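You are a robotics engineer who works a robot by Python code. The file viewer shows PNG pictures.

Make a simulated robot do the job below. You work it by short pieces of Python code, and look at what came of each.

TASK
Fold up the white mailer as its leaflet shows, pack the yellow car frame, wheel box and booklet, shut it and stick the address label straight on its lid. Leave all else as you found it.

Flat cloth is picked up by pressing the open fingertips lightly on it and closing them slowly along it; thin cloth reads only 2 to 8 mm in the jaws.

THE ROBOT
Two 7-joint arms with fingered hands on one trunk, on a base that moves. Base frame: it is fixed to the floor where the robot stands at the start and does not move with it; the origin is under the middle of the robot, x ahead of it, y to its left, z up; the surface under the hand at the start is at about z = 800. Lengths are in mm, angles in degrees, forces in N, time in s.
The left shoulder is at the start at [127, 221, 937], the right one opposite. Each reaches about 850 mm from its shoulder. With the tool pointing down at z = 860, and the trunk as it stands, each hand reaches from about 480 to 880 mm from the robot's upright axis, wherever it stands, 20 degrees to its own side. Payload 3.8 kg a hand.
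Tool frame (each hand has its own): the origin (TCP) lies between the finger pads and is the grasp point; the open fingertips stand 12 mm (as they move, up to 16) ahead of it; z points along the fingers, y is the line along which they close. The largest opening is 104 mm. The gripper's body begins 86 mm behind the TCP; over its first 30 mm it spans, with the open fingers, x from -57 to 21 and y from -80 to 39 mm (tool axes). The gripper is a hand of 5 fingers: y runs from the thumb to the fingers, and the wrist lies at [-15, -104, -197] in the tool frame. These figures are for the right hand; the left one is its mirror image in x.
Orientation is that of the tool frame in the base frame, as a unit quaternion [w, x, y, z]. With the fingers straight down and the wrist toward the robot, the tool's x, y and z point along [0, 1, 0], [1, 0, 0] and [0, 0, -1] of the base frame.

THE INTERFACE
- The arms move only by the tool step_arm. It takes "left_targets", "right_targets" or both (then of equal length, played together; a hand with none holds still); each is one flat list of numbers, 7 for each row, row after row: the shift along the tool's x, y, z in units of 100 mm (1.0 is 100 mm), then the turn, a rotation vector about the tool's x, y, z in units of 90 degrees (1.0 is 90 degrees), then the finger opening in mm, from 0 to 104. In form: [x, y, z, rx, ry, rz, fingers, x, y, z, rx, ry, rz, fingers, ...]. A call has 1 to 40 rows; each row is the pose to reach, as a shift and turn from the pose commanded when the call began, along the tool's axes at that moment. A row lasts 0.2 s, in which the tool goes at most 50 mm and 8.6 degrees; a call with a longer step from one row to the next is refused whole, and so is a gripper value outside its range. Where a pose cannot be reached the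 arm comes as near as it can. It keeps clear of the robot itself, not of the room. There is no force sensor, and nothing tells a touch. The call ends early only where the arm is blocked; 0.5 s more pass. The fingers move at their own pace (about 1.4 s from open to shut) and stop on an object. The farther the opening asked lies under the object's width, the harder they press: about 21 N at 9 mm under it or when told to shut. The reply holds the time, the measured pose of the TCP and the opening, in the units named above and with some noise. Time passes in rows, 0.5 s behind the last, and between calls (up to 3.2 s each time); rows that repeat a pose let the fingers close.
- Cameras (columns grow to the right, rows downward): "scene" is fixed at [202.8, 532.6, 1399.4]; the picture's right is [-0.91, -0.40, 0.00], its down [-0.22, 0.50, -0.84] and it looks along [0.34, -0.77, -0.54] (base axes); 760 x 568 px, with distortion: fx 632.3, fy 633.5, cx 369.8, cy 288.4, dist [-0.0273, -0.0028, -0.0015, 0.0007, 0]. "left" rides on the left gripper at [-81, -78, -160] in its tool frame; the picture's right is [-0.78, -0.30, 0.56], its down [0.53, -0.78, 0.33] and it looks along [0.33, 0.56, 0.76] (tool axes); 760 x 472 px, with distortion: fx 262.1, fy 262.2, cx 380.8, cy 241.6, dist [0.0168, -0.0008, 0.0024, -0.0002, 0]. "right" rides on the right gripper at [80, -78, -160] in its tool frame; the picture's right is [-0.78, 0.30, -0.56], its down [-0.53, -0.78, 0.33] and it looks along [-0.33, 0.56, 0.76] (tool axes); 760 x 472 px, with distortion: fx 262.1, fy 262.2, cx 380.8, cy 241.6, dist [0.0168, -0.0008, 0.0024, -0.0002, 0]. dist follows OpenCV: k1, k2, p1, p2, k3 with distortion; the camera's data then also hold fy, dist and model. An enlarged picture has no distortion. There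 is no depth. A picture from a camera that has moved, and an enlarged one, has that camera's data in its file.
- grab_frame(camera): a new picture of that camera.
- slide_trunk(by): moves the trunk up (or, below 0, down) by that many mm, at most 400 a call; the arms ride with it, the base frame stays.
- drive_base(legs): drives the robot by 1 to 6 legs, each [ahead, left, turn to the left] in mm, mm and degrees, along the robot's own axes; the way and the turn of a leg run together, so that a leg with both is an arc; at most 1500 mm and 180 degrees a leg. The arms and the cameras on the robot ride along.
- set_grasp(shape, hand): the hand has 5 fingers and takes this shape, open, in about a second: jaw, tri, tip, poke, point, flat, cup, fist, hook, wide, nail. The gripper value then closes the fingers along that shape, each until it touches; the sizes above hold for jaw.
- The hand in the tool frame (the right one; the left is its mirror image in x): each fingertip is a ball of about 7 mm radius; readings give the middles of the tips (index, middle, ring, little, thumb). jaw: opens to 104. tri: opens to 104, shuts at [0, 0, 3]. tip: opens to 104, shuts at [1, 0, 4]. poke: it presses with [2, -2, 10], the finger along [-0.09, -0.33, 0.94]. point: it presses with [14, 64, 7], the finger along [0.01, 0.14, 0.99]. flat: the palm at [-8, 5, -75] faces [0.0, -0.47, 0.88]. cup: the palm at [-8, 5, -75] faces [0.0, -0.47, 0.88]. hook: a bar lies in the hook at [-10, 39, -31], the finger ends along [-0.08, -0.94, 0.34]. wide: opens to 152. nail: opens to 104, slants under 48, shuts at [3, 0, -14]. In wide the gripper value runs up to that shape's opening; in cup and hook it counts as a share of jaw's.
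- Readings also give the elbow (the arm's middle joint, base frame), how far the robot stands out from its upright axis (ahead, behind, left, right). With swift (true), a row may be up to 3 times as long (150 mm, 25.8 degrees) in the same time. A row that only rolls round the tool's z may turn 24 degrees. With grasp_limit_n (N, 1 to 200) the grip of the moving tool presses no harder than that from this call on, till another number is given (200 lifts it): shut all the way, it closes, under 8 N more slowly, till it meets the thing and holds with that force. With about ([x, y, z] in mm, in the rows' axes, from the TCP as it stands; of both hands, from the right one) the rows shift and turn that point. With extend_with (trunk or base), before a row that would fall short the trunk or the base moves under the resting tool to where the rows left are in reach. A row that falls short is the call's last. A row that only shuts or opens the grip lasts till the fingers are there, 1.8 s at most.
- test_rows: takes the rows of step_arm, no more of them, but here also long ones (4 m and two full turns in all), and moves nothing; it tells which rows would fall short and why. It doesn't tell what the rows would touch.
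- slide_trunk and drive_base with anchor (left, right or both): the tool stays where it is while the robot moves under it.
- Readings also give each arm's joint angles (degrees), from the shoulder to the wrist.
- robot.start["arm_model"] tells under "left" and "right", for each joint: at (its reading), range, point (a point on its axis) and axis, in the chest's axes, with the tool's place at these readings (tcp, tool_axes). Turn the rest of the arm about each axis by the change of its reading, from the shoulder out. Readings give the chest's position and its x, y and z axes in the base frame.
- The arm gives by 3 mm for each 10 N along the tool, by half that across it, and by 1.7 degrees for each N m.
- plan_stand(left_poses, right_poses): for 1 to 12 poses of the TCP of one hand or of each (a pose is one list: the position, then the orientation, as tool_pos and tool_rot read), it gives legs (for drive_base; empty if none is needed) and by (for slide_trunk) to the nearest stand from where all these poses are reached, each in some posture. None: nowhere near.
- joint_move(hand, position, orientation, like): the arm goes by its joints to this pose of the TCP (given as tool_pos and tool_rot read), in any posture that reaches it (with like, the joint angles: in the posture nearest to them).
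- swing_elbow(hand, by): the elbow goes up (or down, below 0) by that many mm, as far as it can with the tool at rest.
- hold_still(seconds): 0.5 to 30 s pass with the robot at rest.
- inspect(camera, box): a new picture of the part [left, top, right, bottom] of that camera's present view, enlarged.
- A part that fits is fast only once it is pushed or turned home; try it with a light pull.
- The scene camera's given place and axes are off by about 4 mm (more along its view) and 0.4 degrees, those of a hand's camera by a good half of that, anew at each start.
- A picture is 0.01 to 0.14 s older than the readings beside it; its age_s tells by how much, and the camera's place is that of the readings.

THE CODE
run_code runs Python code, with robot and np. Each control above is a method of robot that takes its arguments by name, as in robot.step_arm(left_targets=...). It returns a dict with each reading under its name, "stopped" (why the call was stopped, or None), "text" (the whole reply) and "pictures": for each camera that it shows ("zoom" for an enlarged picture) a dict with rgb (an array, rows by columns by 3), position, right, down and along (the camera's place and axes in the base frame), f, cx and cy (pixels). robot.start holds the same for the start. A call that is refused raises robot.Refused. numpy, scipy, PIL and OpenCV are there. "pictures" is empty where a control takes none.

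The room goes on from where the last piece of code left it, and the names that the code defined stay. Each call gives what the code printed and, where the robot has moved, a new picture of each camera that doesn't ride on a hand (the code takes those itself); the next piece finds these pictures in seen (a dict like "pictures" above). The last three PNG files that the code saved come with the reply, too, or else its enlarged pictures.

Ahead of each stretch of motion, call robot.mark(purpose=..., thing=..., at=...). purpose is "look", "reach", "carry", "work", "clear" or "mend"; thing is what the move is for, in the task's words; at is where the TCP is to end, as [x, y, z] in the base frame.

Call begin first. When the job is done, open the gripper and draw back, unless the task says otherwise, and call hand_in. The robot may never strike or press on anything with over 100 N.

Request:
begin()

```text
The code runs in /workdir/runs/start0.
time: 0.0
left_tool_pos: [493.1, -63.4, 1080.8]
left_tool_rot: [0.0, 0.707, 0.707, 0.0]
left_opening: 103.8
left_shape: jaw
left_fingertips: [[-5.6, 57.5, 2.4], [10.8, 59.6, 5.1], [27.9, 59.8, -0.5], [43.9, 57.0, -18.6], [-0.4, -59.2, 1.2]]
left_joint angles: [145.3, 6.1, -62.7, 81.6, 79.1, -115.2, 71.6]
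left_elbow: [370.5, 226.9, 1097.7]
right_tool_pos: [396.4, -446.2, 1035.4]
right_tool_rot: [-0.001, 0.707, 0.707, 0.0]
right_opening: 103.7
right_shape: jaw
right_fingertips: [[5.9, 57.8, 3.1], [-10.9, 58.8, 3.6], [-28.1, 58.9, 0.1], [-43.1, 56.5, -19.7], [-0.3, -59.2, 1.6]]
right_joint angles: [33.0, 86.1, 53.9, 107.7, 94.6, -115.2, 16.1]
right_elbow: [143.8, -514.3, 939.6]
trunk travel left (down, up): [-50.0, 406.0]
robot x, y, heading: [2.3, -0.1, -0.1]
stands out: [569.0, 318.0, 298.0, 574.0]
chest position: [90.1, 0.2, 952.6]
chest axes: [[0.9097, 0.0001, -0.4153], [0.0, 1.0, 0.0001], [0.4153, -0.0001, 0.9097]]
at 0 s; pictures: scene
```

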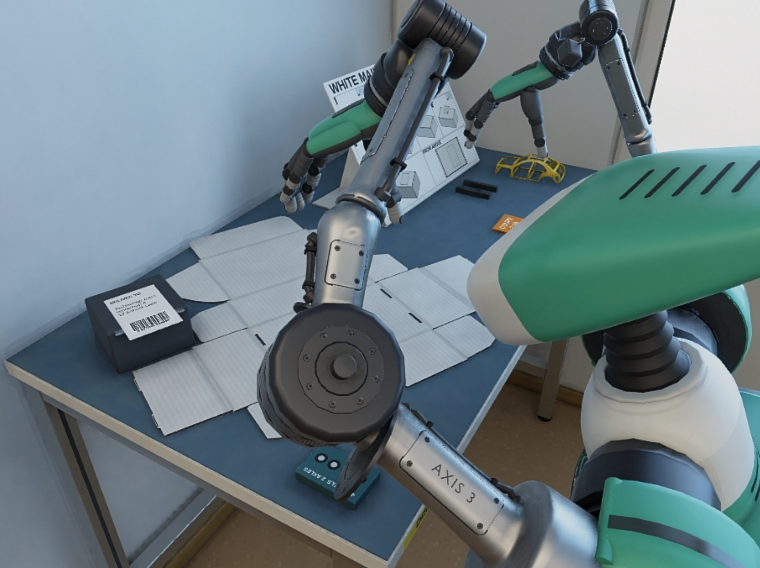

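```python
from PIL import Image
import json
def save(p,name,scale=1):
    im=Image.fromarray(p['rgb'])
    if scale!=1: im=im.resize((int(im.width*scale),int(im.height*scale)),Image.LANCZOS)
    im.save(name)
print({k:(v if k not in('pictures',) else None) for k,v in robot.start.items()})
L=robot.grab_frame(camera='left'); R=robot.grab_frame(camera='right')
print(L['text'])
pl=L['pictures']['left']; pr=R['pictures']['right']
print({k:v for k,v in pl.items() if k!='rgb'})
print({k:v for k,v in pr.items() if k!='rgb'})
save(pl,'l.png',2); save(pr,'r.png',2)
```

```text
{'stopped': None, 'text': 'time: 0.0\nleft_tool_pos: [493.1, -63.4, 1080.8]\nleft_tool_rot: [0.0, 0.707, 0.707, 0.0]\nleft_opening: 103.8\nleft_shape: jaw\nleft_fingertips: [[-5.6, 57.5, 2.4], [10.8, 59.6, 5.1], [27.9, 59.8, -0.5], [43.9, 57.0, -18.6], [-0.4, -59.2, 1.2]]\nleft_joint angles: [145.3, 6.1, -62.7, 81.6, 79.1, -115.2, 71.6]\nleft_elbow: [370.5, 226.9, 1097.7]\nright_tool_pos: [396.4, -446.2, 1035.4]\nright_tool_rot: [-0.001, 0.707, 0.707, 0.0]\nright_opening: 103.7\nright_shape: jaw\nright_fingertips: [[5.9, 57.8, 3.1], [-10.9, 58.8, 3.6], [-28.1, 58.9, 0.1], [-43.1, 56.5, -19.7], [-0.3, -59.2, 1.6]]\nright_joint angles: [33.0, 86.1, 53.9, 107.7, 94.6, -115.2, 16.1]\nright_elbow: [143.8, -514.3, 939.6]\ntrunk travel left (down, up): [-50.0, 406.0]\nrobot x, y, heading: [2.3, -0.1, -0.1]\nstands out: [569.0, 318.0, 298.0, 574.0]\nchest position: [90.1, 0.2, 952.6]\nchest axes: [[0.9097, 0.0001, -0.4153], [0.0, 1.0, 0.0001], [0.4153, -0.0001, 0.9097]]', 'time': 0.0, 'left_tool_pos': [493.1, -63.4, 1080.8], 'left_tool_rot': [0.0, 0.707, 0.707, 0.0], 'left_opening': 103.8, 'left_shape': 'jaw', 'left_fingertips': [[-5.6, 57.5, 2.4], [10.8, 59.6, 5.1], [27.9, 59.8, -0.5], [43.9, 57.0, -18.6], [-0.4,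 -59.2, 1.2]], 'left_joint angles': [145.3, 6.1, -62.7, 81.6, 79.1, -115.2, 71.6], 'left_elbow': [370.5, 226.9, 1097.7], 'right_tool_pos': [396.4, -446.2, 1035.4], 'right_tool_rot': [-0.001, 0.707, 0.707, 0.0], 'right_opening': 103.7, 'right_shape': 'jaw', 'right_fingertips': [[5.9, 57.8, 3.1], [-10.9, 58.8, 3.6], [-28.1, 58.9, 0.1], [-43.1, 56.5, -19.7], [-0.3, -59.2, 1.6]], 'right_joint angles': [33.0, 86.1, 53.9, 107.7, 94.6, -115.2, 16.1], 'right_elbow': [143.8, -514.3, 939.6], 'trunk travel left (down, up)': [-50.0, 406.0], 'robot x, y, heading': [2.3, -0.1, -0.1], 'stands out': [569.0, 318.0, 298.0, 574.0], 'chest position': [90.1, 0.2, 952.6], 'chest axes': [[0.9097, 0.0001, -0.4153], [0.0, 1.0, 0.0001], [0.4153, -0.0001, 0.9097]], 'pictures': None, 'arm_model': {'left': {'at': [145.29, 6.07, -62.73, 81.63, 79.09, -115.17, 71.63], 'range': [[-66.0, 170.0], [-23.0, 147.0], [-147.0, 147.0], [2.0, 144.0], [-164.0, 164.0], [-115.0, 115.0], [-172.0, 172.0]], 'point': [[39.6, 152.2, 0.1], [39.6, 221.2, 0.1], [89.2, 230.5, 71.7], [195.3, 226.0, 248.9], [188.3, 142.7, 319.0], [135.4, -48.8, 420.1], [183.7, -48.8, 393.9]], 'axis': [[-0.0001, -1.0, 0.0001], [-0.8223, 0.0001, 0.5691], [-0.5659, -0.1058, -0.8176], [0.7584, -0.4557, -0.4659], [0.2375, 0.859, -0.4536], [-0.4524, -0.3154, -0.8342], [-0.879, -0.0003, 0.4768]], 'slides': [False, False, False, False, False, False, False], 'tcp': [312.3, -63.8, 284.0], 'tool_axes': [[-0.0004, 1.0, -0.0001], [0.9098, 0.0004, 0.4151], [0.4151, 0.0, -0.9098]]}, 'right': {'at': [33.0, 86.12, 53.92, 107.67, 94.64, -115.17, 16.08], 'range': [[-66.0, 170.0], [-23.0, 147.0], [-147.0, 147.0], [2.0, 144.0], [-164.0, 164.0], [-115.0, 115.0], [-172.0, 172.0]], 'point': [[39.6, -152.0, 0.2], [39.6, -221.0, 0.2], [42.8, -308.4, -4.8], [51.9, -513.9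, 13.1], [57.7, -516.2, 122.0], [66.8, -460.3, 337.7], [115.2, -460.3, 311.5]], 'axis': [[-0.0001, -1.0, 0.0001], [-0.8385, 0.0, -0.545], [0.0368, -0.9977, -0.0566], [-0.9978, -0.0398, 0.0523], [0.0407, 0.2507, 0.9672], [0.1322, -0.9608, 0.2435], [0.8791, 0.0001, -0.4767]], 'slides': [False, False, False, False, False, False, False], 'tcp': [243.7, -445.3, 201.6], 'tool_axes': [[-0.0002, 1.0, 0.0], [0.9097, 0.0002, 0.4152], [0.4152, 0.0, -0.9097]]}}}
taken
{'position': array([ 414.4, -145.1, 1241.4]), 'right': array([-0.2968, -0.7771, -0.555 ]), 'down': array([-0.7767,  0.5346, -0.333 ]), 'along': array([ 0.5555,  0.3322, -0.7623]), 'f': 262.1, 'cx': 380.8, 'cy': 241.6, 'fy': 262.2, 'dist': array([ 0.0168, -0.0008,  0.0024, -0.0002,  0.    ]), 'model': 'radial', 'age_s': 0.037}
{'position': array([ 318.5, -363.6, 1195.8]), 'right': array([ 0.2969, -0.7757,  0.5568]), 'down': array([-0.7776, -0.5349, -0.3306]), 'along': array([ 0.5543, -0.3349, -0.762 ]), 'f': 262.1, 'cx': 380.8, 'cy': 241.6, 'fy': 262.2, 'dist': array([ 0.0168, -0.0008,  0.0024, -0.0002,  0.    ]), 'model': 'radial', 'age_s': 0.048}
at 0 s; pictures: l.png, r.png
```

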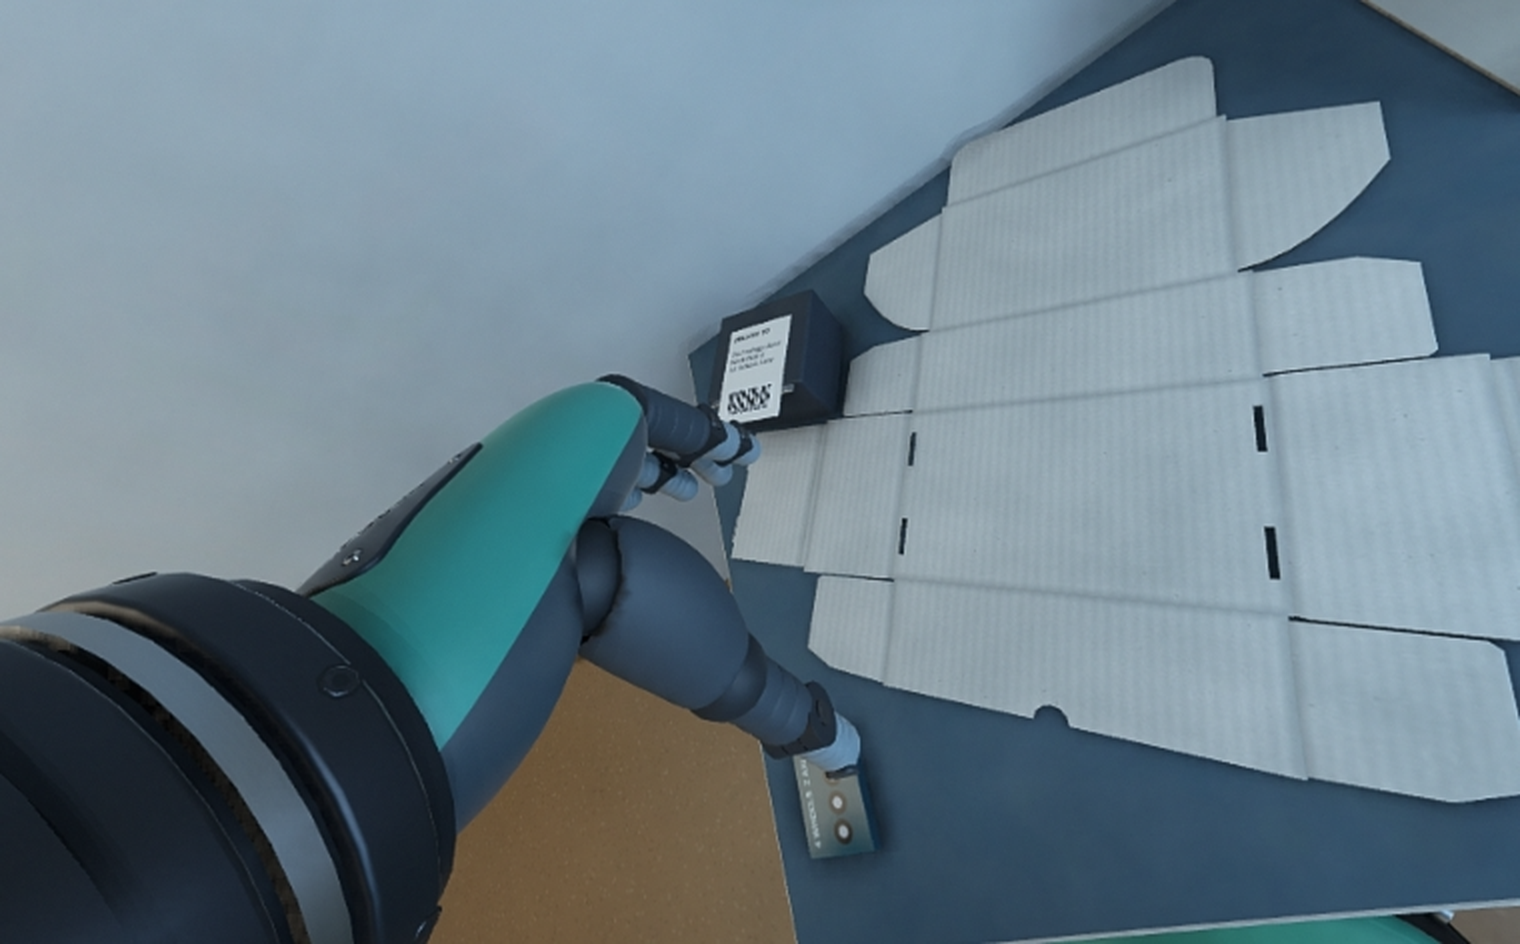

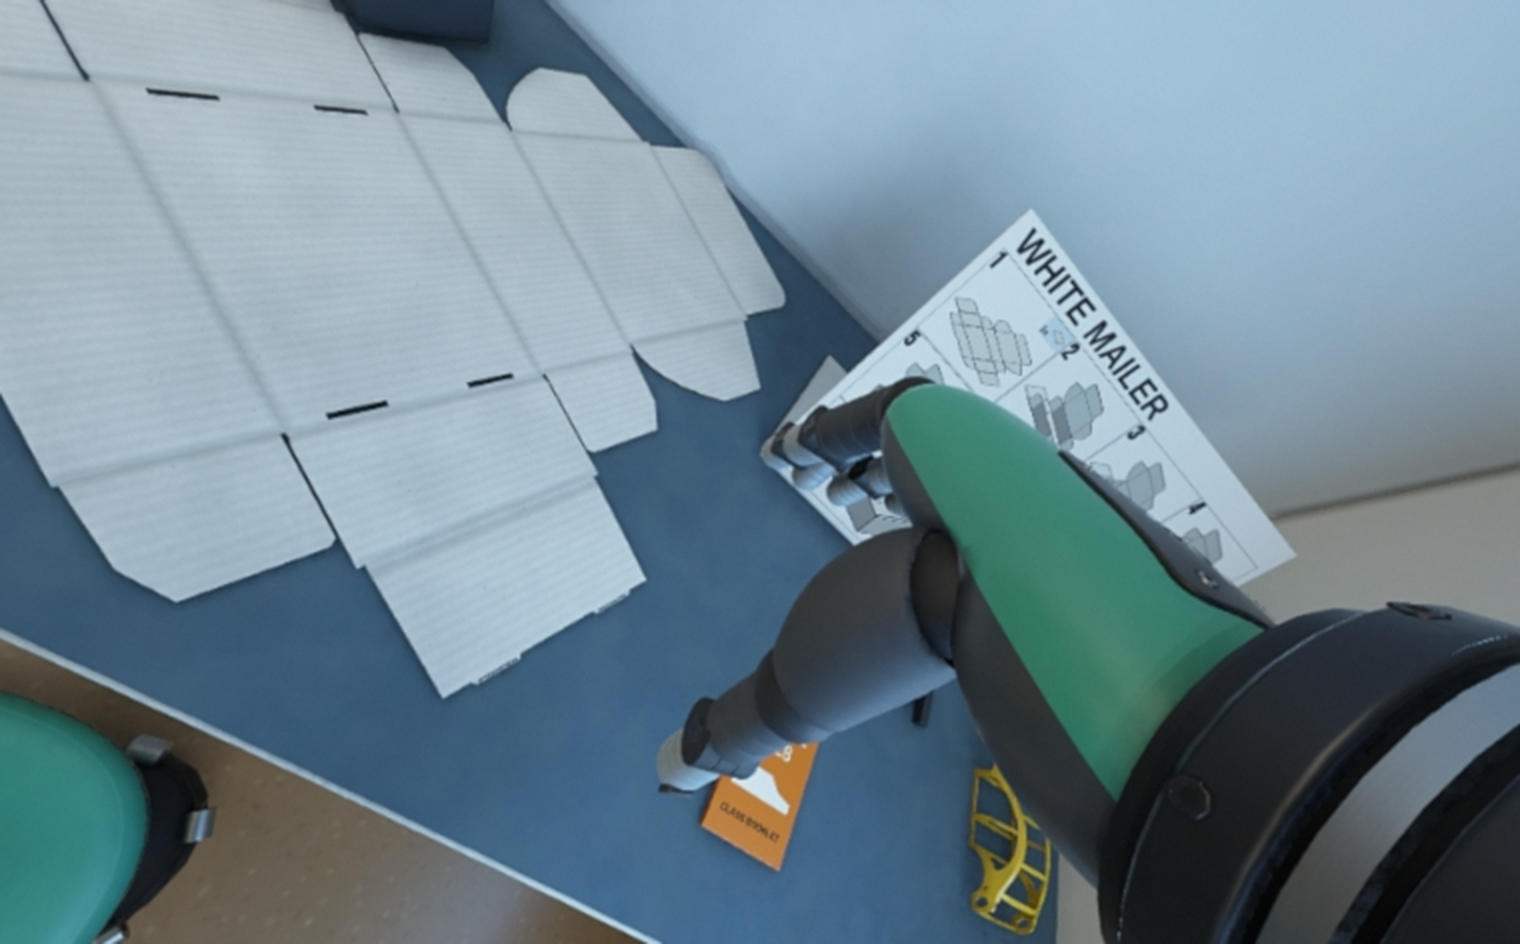

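```python
z=robot.inspect(camera='scene',box=[310,55,490,215]); save(z['pictures']['zoom'],'z1.png')
print(z['text'], z['pictures']['zoom']['rgb'].shape)
z=robot.inspect(camera='right',box=[430,100,650,300]); save(z['pictures']['zoom'],'z2.png')
z=robot.inspect(camera='scene',box=[440,130,600,250]); save(z['pictures']['zoom'],'z3.png')
```

```text
3.55 times; it has an f, cx and cy of its own (568, 760, 3)
at 0 s; pictures: z1.png, z2.png, z3.png
```

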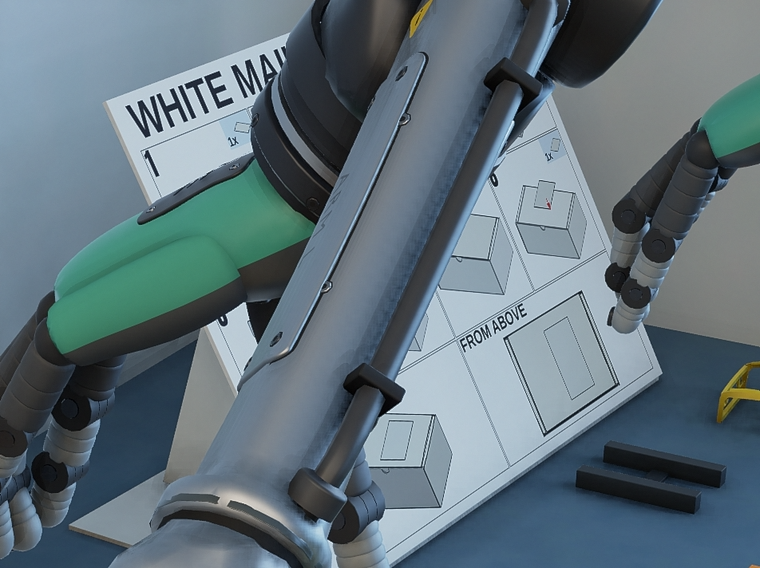

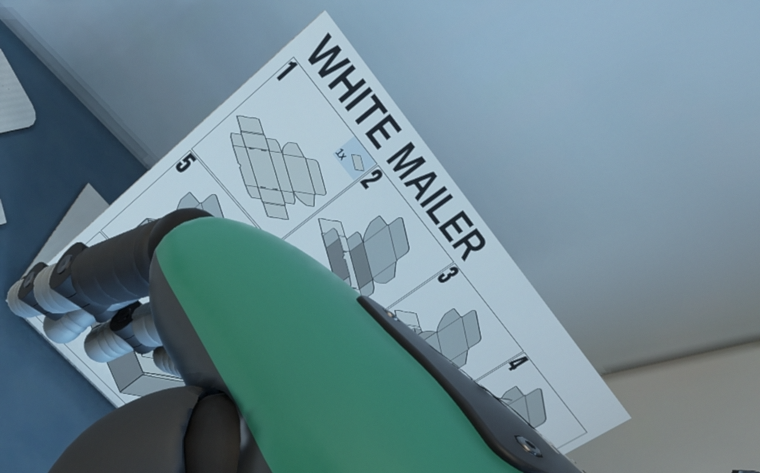

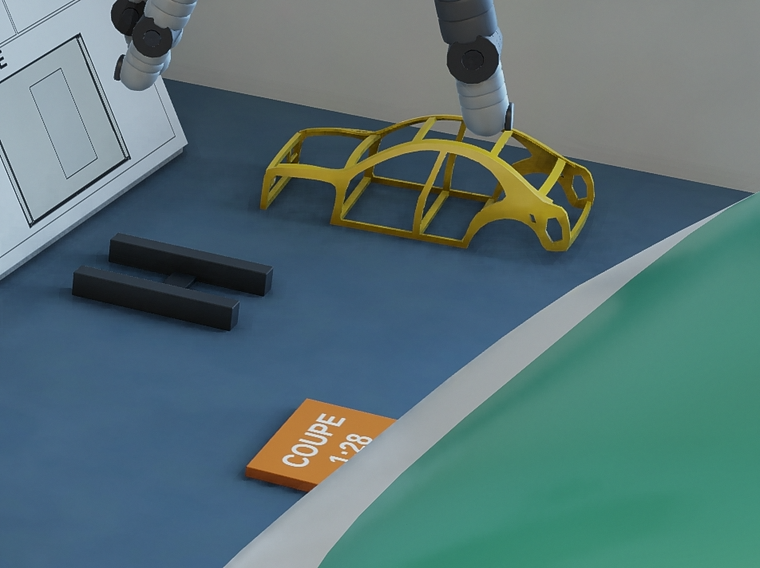

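```python
import cv2
from scipy.spatial.transform import Rotation as Rot
def camK(p):
    K=np.array([[p['f'],0,p['cx']],[0,p.get('fy',p['f']),p['cy']],[0,0,1.]])
    d=np.array(p.get('dist',np.zeros(5)) if p.get('dist',None) is not None else np.zeros(5),float)
    Rm=np.array([p['right'],p['down'],p['along']],float)
    return K,d,Rm,np.array(p['position'],float)
def proj(p,P):
    K,d,Rm,c=camK(p); P=np.asarray(P,float); sh=P.shape[:-1]
    X=(P.reshape(-1,3)-c)@Rm.T
    x=X[:,0]/X[:,2]; y=X[:,1]/X[:,2]; r2=x*x+y*y
    k=1+d[0]*r2+d[1]*r2*r2+d[4]*r2**3
    xd=x*k+2*d[2]*x*y+d[3]*(r2+2*x*x); yd=y*k+d[2]*(r2+2*y*y)+2*d[3]*x*y
    uv=np.stack([K[0,0]*xd+K[0,2],K[1,1]*yd+K[1,2]],-1)
    uv[(X[:,2]<=0)|(r2>5)]=-1e4
    return uv.reshape(sh+(2,))
def ray(p,uv):
    K,d,Rm,c=camK(p)
    n=cv2.undistortPoints(np.array(uv,float).reshape(-1,1,2),K,d).reshape(-1,2)
    v=np.c_[n,np.ones(len(n))]@Rm
    v/=np.linalg.norm(v,axis=1)[:,None]
    return c,v
def unp(p,uv,z=800.):
    c,v=ray(p,uv)
    t=(z-c[2])/v[:,2]
    o=c+v*t[:,None]
    return o[0] if np.ndim(uv)==1 else o
def tri(obs):
    A=np.zeros((3,3));b=np.zeros(3);rs=[]
    for p,uv in obs:
        c,v=ray(p,uv);v=v[0];M=np.eye(3)-np.outer(v,v);A+=M;b+=M@c;rs.append((c,M))
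    X=np.linalg.solve(A,b)
    return X,[float(np.linalg.norm(M@(X-c))) for c,M in rs]
def top(p,x0,x1,y0,y1,z=800.,s=1.5,grid=50):
    # up = +x, left = +y
    xs=x1-np.arange(int((x1-x0)*s))/s; ys=y1-np.arange(int((y1-y0)*s))/s
    X,Y=np.meshgrid(xs,ys,indexing='ij')
    uv=proj(p,np.stack([X,Y,np.full_like(X,z)],-1)).astype(np.float32)
    im=cv2.remap(p['rgb'],uv[...,0],uv[...,1],cv2.INTER_CUBIC)
    if grid:
        for x in np.arange(np.ceil(x0/grid)*grid,x1,grid):
            r=int(round((x1-x)*s)); 
            for y in np.arange(np.ceil(y0/grid)*grid,y1,grid):
                c=int(round((y1-y)*s)); cv2.drawMarker(im,(c,r),(255,0,0),cv2.MARKER_CROSS,7,1)
            cv2.putText(im,str(int(x)),(2,r+4),0,0.45,(255,255,0),1)
        for y in np.arange(np.ceil(y0/grid)*grid,y1,grid):
            c=int(round((y1-y)*s)); cv2.putText(im,str(int(y)),(c-14,12),0,0.45,(255,255,0),1)
    return im
ps0=robot.grab_frame(camera='scene')['pictures']['scene']
pl0,pr0=pl,pr
for nm,p in(('tl',pl),('tr',pr),('ts',ps0)):
    Image.fromarray(top(p,200,950,-800,450,s=1.2)).save(nm+'.png')
```

```text
at 0 s; pictures: tl.png, tr.png, ts.png
```

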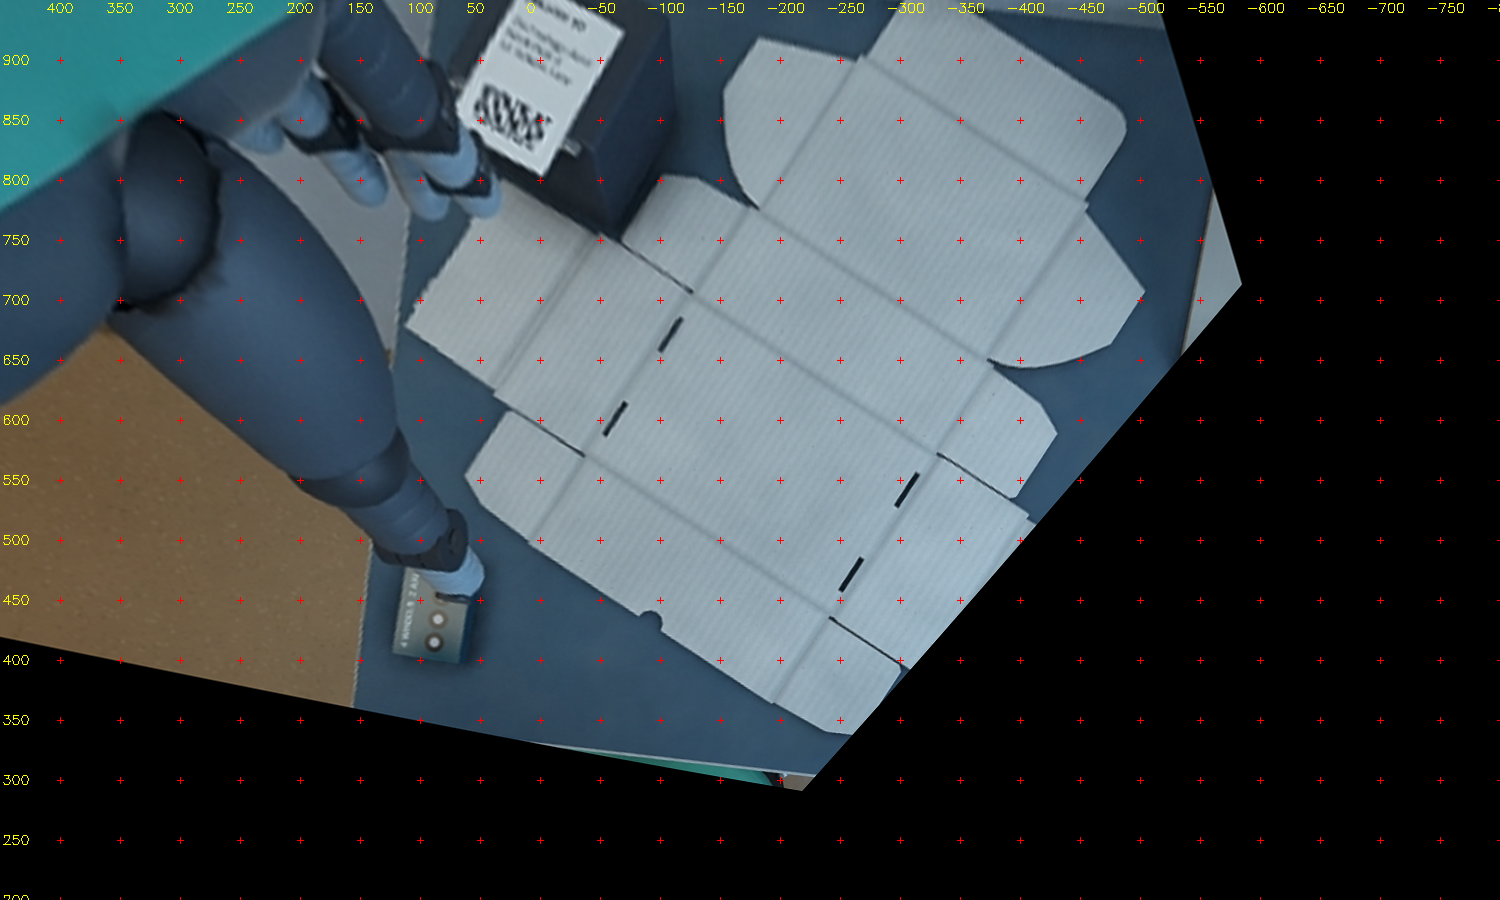

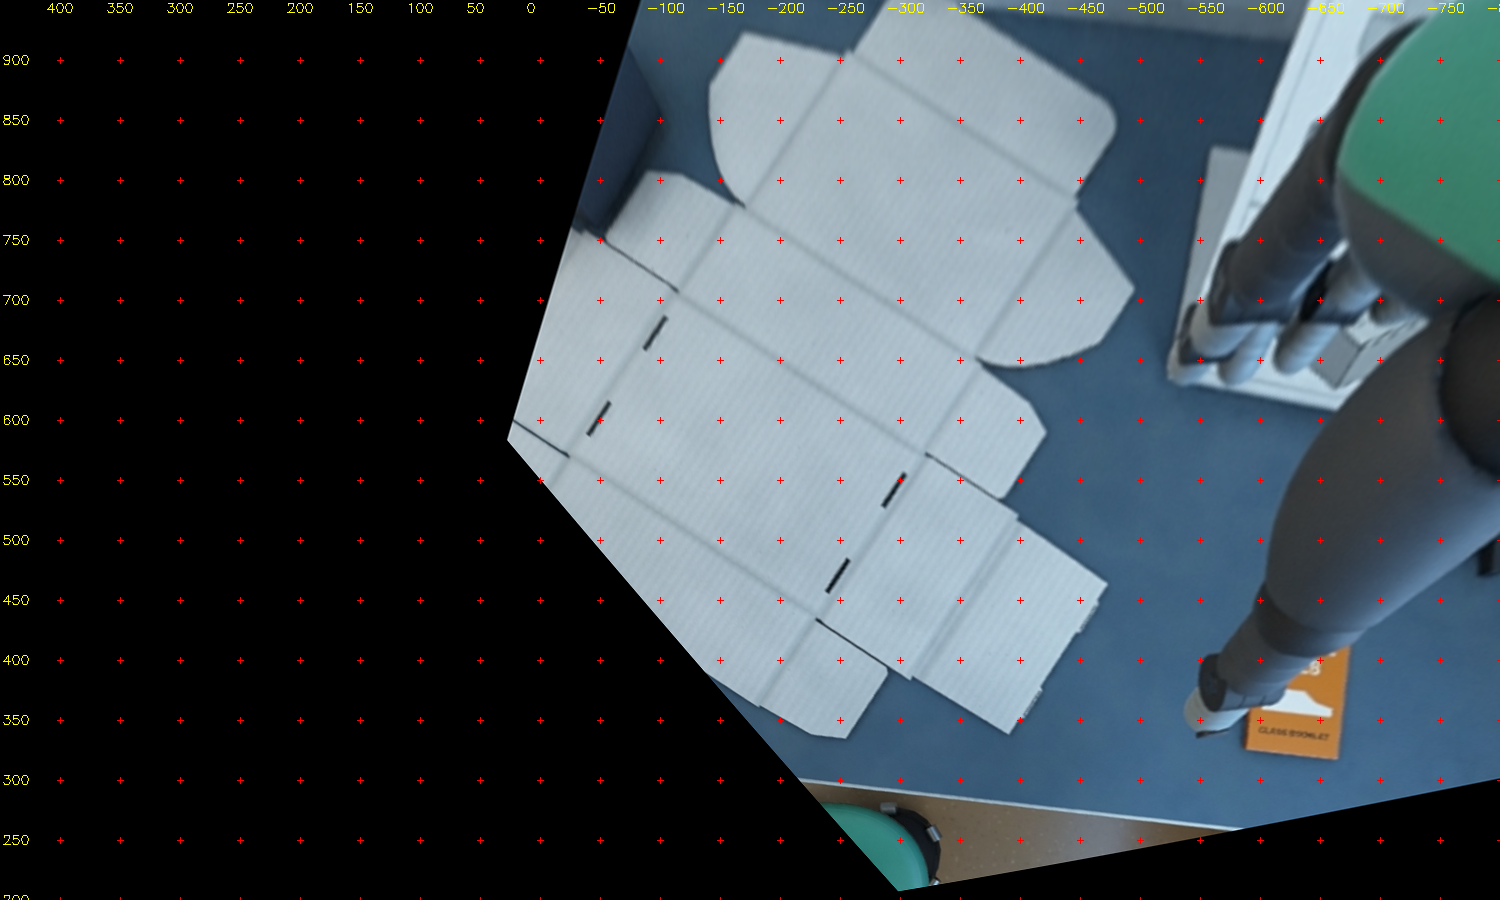

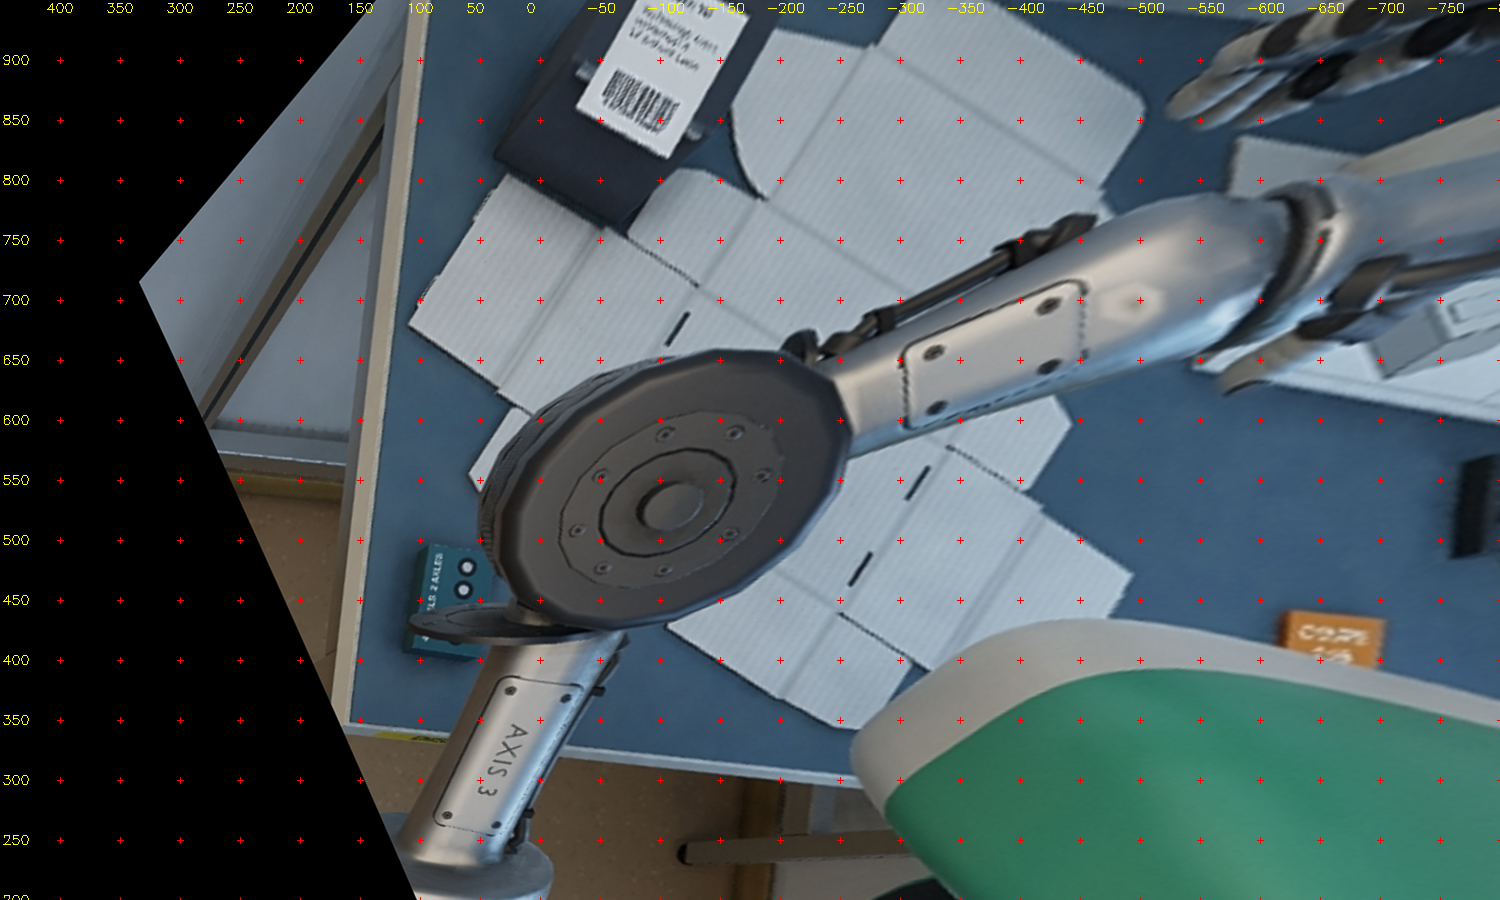

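```python
def zoom(cam,box):
    return robot.inspect(camera=cam,box=[int(b) for b in box])['pictures']['zoom']
def mosaic(cam,x0,x1,y0,y1,z,s=2.0,nx=4,ny=3,grid=50,shots=None):
    W,H=(760,568) if cam=='scene' else (760,472)
    if shots is None:
        shots=[]
        for i in range(nx):
            for j in range(ny):
                w=W/nx;h=H/ny
                shots.append(zoom(cam,[max(0,i*w-8),max(0,j*h-8),min(W,(i+1)*w+8),min(H,(j+1)*h+8)]))
    xs=x1-np.arange(int((x1-x0)*s))/s; ys=y1-np.arange(int((y1-y0)*s))/s
    X,Y=np.meshgrid(xs,ys,indexing='ij'); P=np.stack([X,Y,np.full_like(X,z)],-1)
    out=np.zeros(X.shape+(3,),np.uint8)
    for p in shots:
        uv=proj(p,P).astype(np.float32); h,w=p['rgb'].shape[:2]
        m=(uv[...,0]>1)&(uv[...,0]<w-2)&(uv[...,1]>1)&(uv[...,1]<h-2)
        im=cv2.remap(p['rgb'],uv[...,0],uv[...,1],cv2.INTER_LINEAR); out[m]=im[m]
    return out,shots
zl=zoom('left',[430,170,680,330]); print({k:v for k,v in zl.items() if k!='rgb'})
zr=zoom('right',[20,20,300,240]); zs=zoom('scene',[230,260,450,370])
save(zl,'z1.png',1.5);save(zr,'z2.png',1.5);save(zs,'z3.png',1.5)
```

```text
{'position': array([ 414.4, -145.1, 1241.4]), 'right': array([-0.2968, -0.7771, -0.555 ]), 'down': array([-0.7767,  0.5346, -0.333 ]), 'along': array([ 0.5555,  0.3322, -0.7623]), 'f': 776.4, 'cx': -127.8, 'cy': 212.0, 'age_s': 0.037}
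at 0 s; pictures: z1.png, z2.png, z3.png
```

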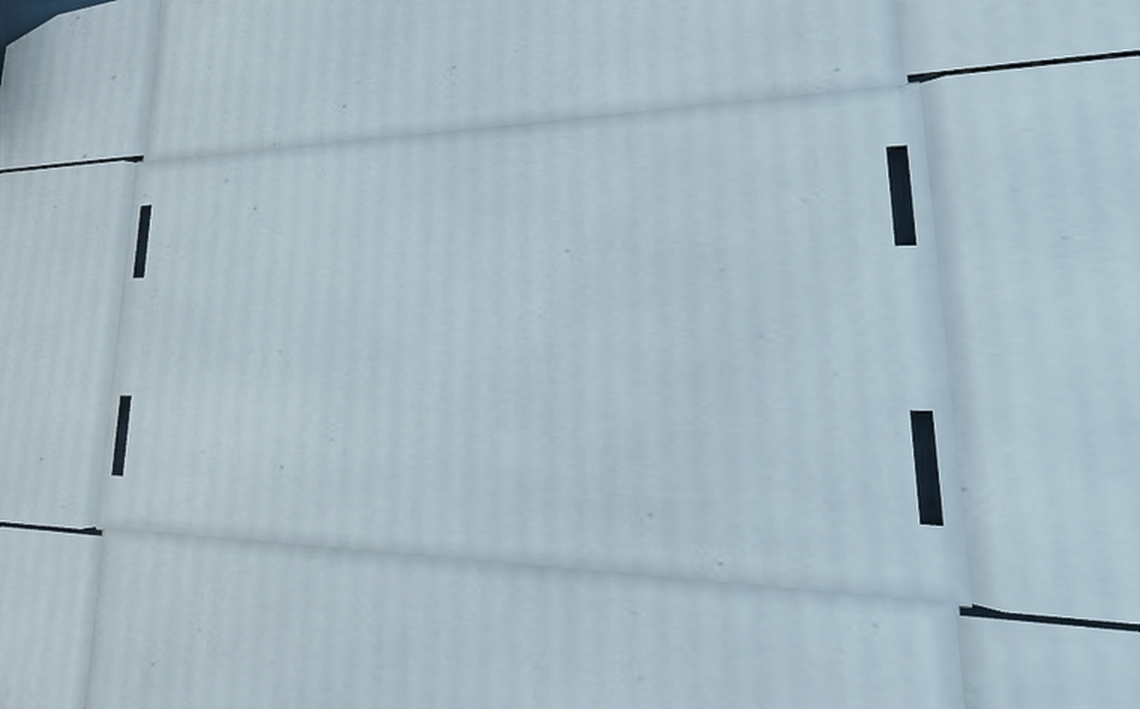

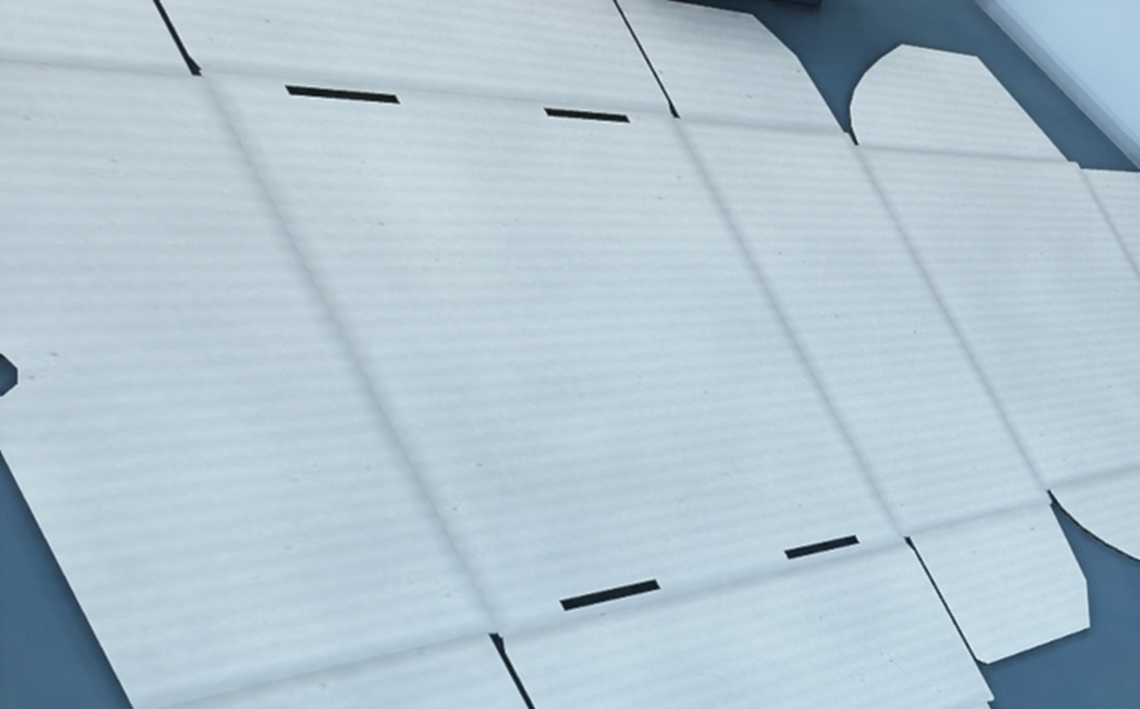

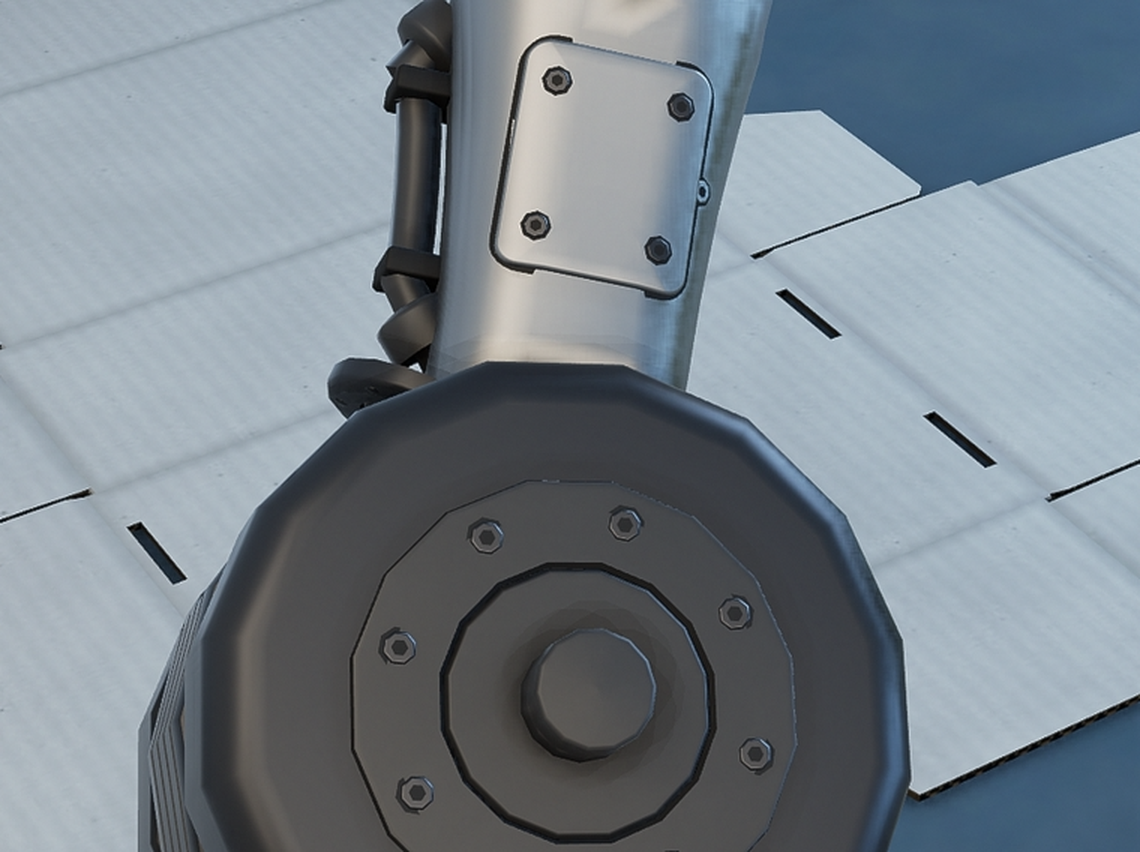

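```python
def darkc(p,uv,r=40,th=None):
    g=p['rgb'].astype(float).mean(2); u,v=int(uv[0]),int(uv[1])
    sub=g[max(0,v-r):v+r,max(0,u-r):u+r]; bg=np.median(sub)
    m=(sub<bg*0.65).astype(np.uint8); n,lab=cv2.connectedComponents(m)
    best=None
    for i in range(1,n):
        yy,xx=np.nonzero(lab==i); c=np.array([xx.mean()+max(0,u-r),yy.mean()+max(0,v-r)])
        d=np.linalg.norm(c-uv)
        if len(xx)>15 and(best is None or d<best[0]): best=(d,c)
    return best[1]
S={'LB':[(zl,(142,241)),(zr,(587,115)),(zs,(157,553))],'LF':[(zl,(121,436)),(zr,(342,94))],
   'RB':[(zl,(901,196)),(zr,(822,547)),(zs,(809,313))],'RF':[(zl,(926,468)),(zr,(610,595)),(zs,(960,439))]}
slots={}
for k,o in S.items():
    ob=[(p,darkc(p,np.array(uv)/1.5,r=45)) for p,uv in o]
    X,e=tri(ob); slots[k]=X; print(k,X.round(1),np.round(e,1), tri(ob[:2])[0].round(1))
    for p,uv in ob: print('   ',unp(p,uv,810).round(1))
```

```text
LB [ 665.9 -105.   809. ] [4.3 3.5 2.5] [ 657.  -109.4  819.7]
    [ 664.9 -109.4  810. ]
    [ 663.2 -102.6  810. ]
    [ 667.3 -102.7  810. ]
LF [589.3 -64.9 819.8] [2.6 2.6] [589.3 -64.9 819.8]
    [595.9 -64.  810. ]
    [593.6 -56.7 810. ]
RB [ 537.8 -298.4  811.2] [2.7 3.1 2.5] [ 534.8 -298.4  815.4]
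    [ 538.5 -301.7  810. ]
    [ 535.5 -296.7  810. ]
    [ 540.9 -299.3  810. ]
RF [ 468.4 -252.9  811. ] [3.1 3.4 2.2] [ 466.2 -253.5  815.9]
    [ 469.4 -256.3  810. ]
    [ 465.8 -250.8  810. ]
    [ 470.6 -252.8  810. ]
at 0 s; pictures: none, as the robot has not moved
```

```python
def shots_of(cam,nx=4,ny=3,box=None):
    W,H=(760,568) if cam=='scene' else (760,472)
    x0,y0,x1,y1=box or (0,0,W,H)
    out=[]
    for i in range(nx):
        for j in range(ny):
            w=(x1-x0)/nx;h=(y1-y0)/ny
            out.append(zoom(cam,[max(0,x0+i*w-8),max(0,y0+j*h-8),min(W,x0+(i+1)*w+8),min(H,y0+(j+1)*h+8)]))
    return out
def rect(shots,O,ang,u0,u1,v0,v1,z,s=2.,grid=50):
    a=np.radians(ang);U=np.array([np.cos(a),np.sin(a),0]);V=np.array([-np.sin(a),np.cos(a),0])
    us=u1-np.arange(int((u1-u0)*s))/s; vs=v1-np.arange(int((v1-v0)*s))/s
    A,B=np.meshgrid(us,vs,indexing='ij'); P=np.array([O[0],O[1],z])+A[...,None]*U+B[...,None]*V
    im=np.zeros(A.shape+(3,),np.uint8)
    for p in shots:
        uv=proj(p,P).astype(np.float32); h,w=p['rgb'].shape[:2]
        m=(uv[...,0]>1)&(uv[...,0]<w-2)&(uv[...,1]>1)&(uv[...,1]<h-2)
        t=cv2.remap(p['rgb'],uv[...,0],uv[...,1],cv2.INTER_LINEAR); im[m]=t[m]
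    if grid:
        for x in np.arange(np.ceil(u0/grid)*grid,u1,grid):
            r=int(round((u1-x)*s))
            for y in np.arange(np.ceil(v0/grid)*grid,v1,grid):
                c=int(round((v1-y)*s)); cv2.drawMarker(im,(c,r),(255,0,0),cv2.MARKER_CROSS,7,1)
            cv2.putText(im,str(int(x)),(2,r+4),0,0.45,(255,255,0),1)
        for y in np.arange(np.ceil(v0/grid)*grid,v1,grid):
            c=int(round((v1-y)*s)); cv2.putText(im,str(int(y)),(c-14,12),0,0.45,(255,255,0),1)
    return im
shl0=shots_of('left'); shr0=shots_of('right'); shs0=shots_of('scene')
O0=np.array([566.5,-179.3]); A0=-33.3
for nm,sh in(('tl',shl0),('tr',shr0),('ts',shs0)):
    Image.fromarray(rect(sh,O0,A0,-250,450,-375,375,811,s=2)).save(nm+'.png')
```

```text
at 0 s; pictures: tl.png, tr.png, ts.png
```

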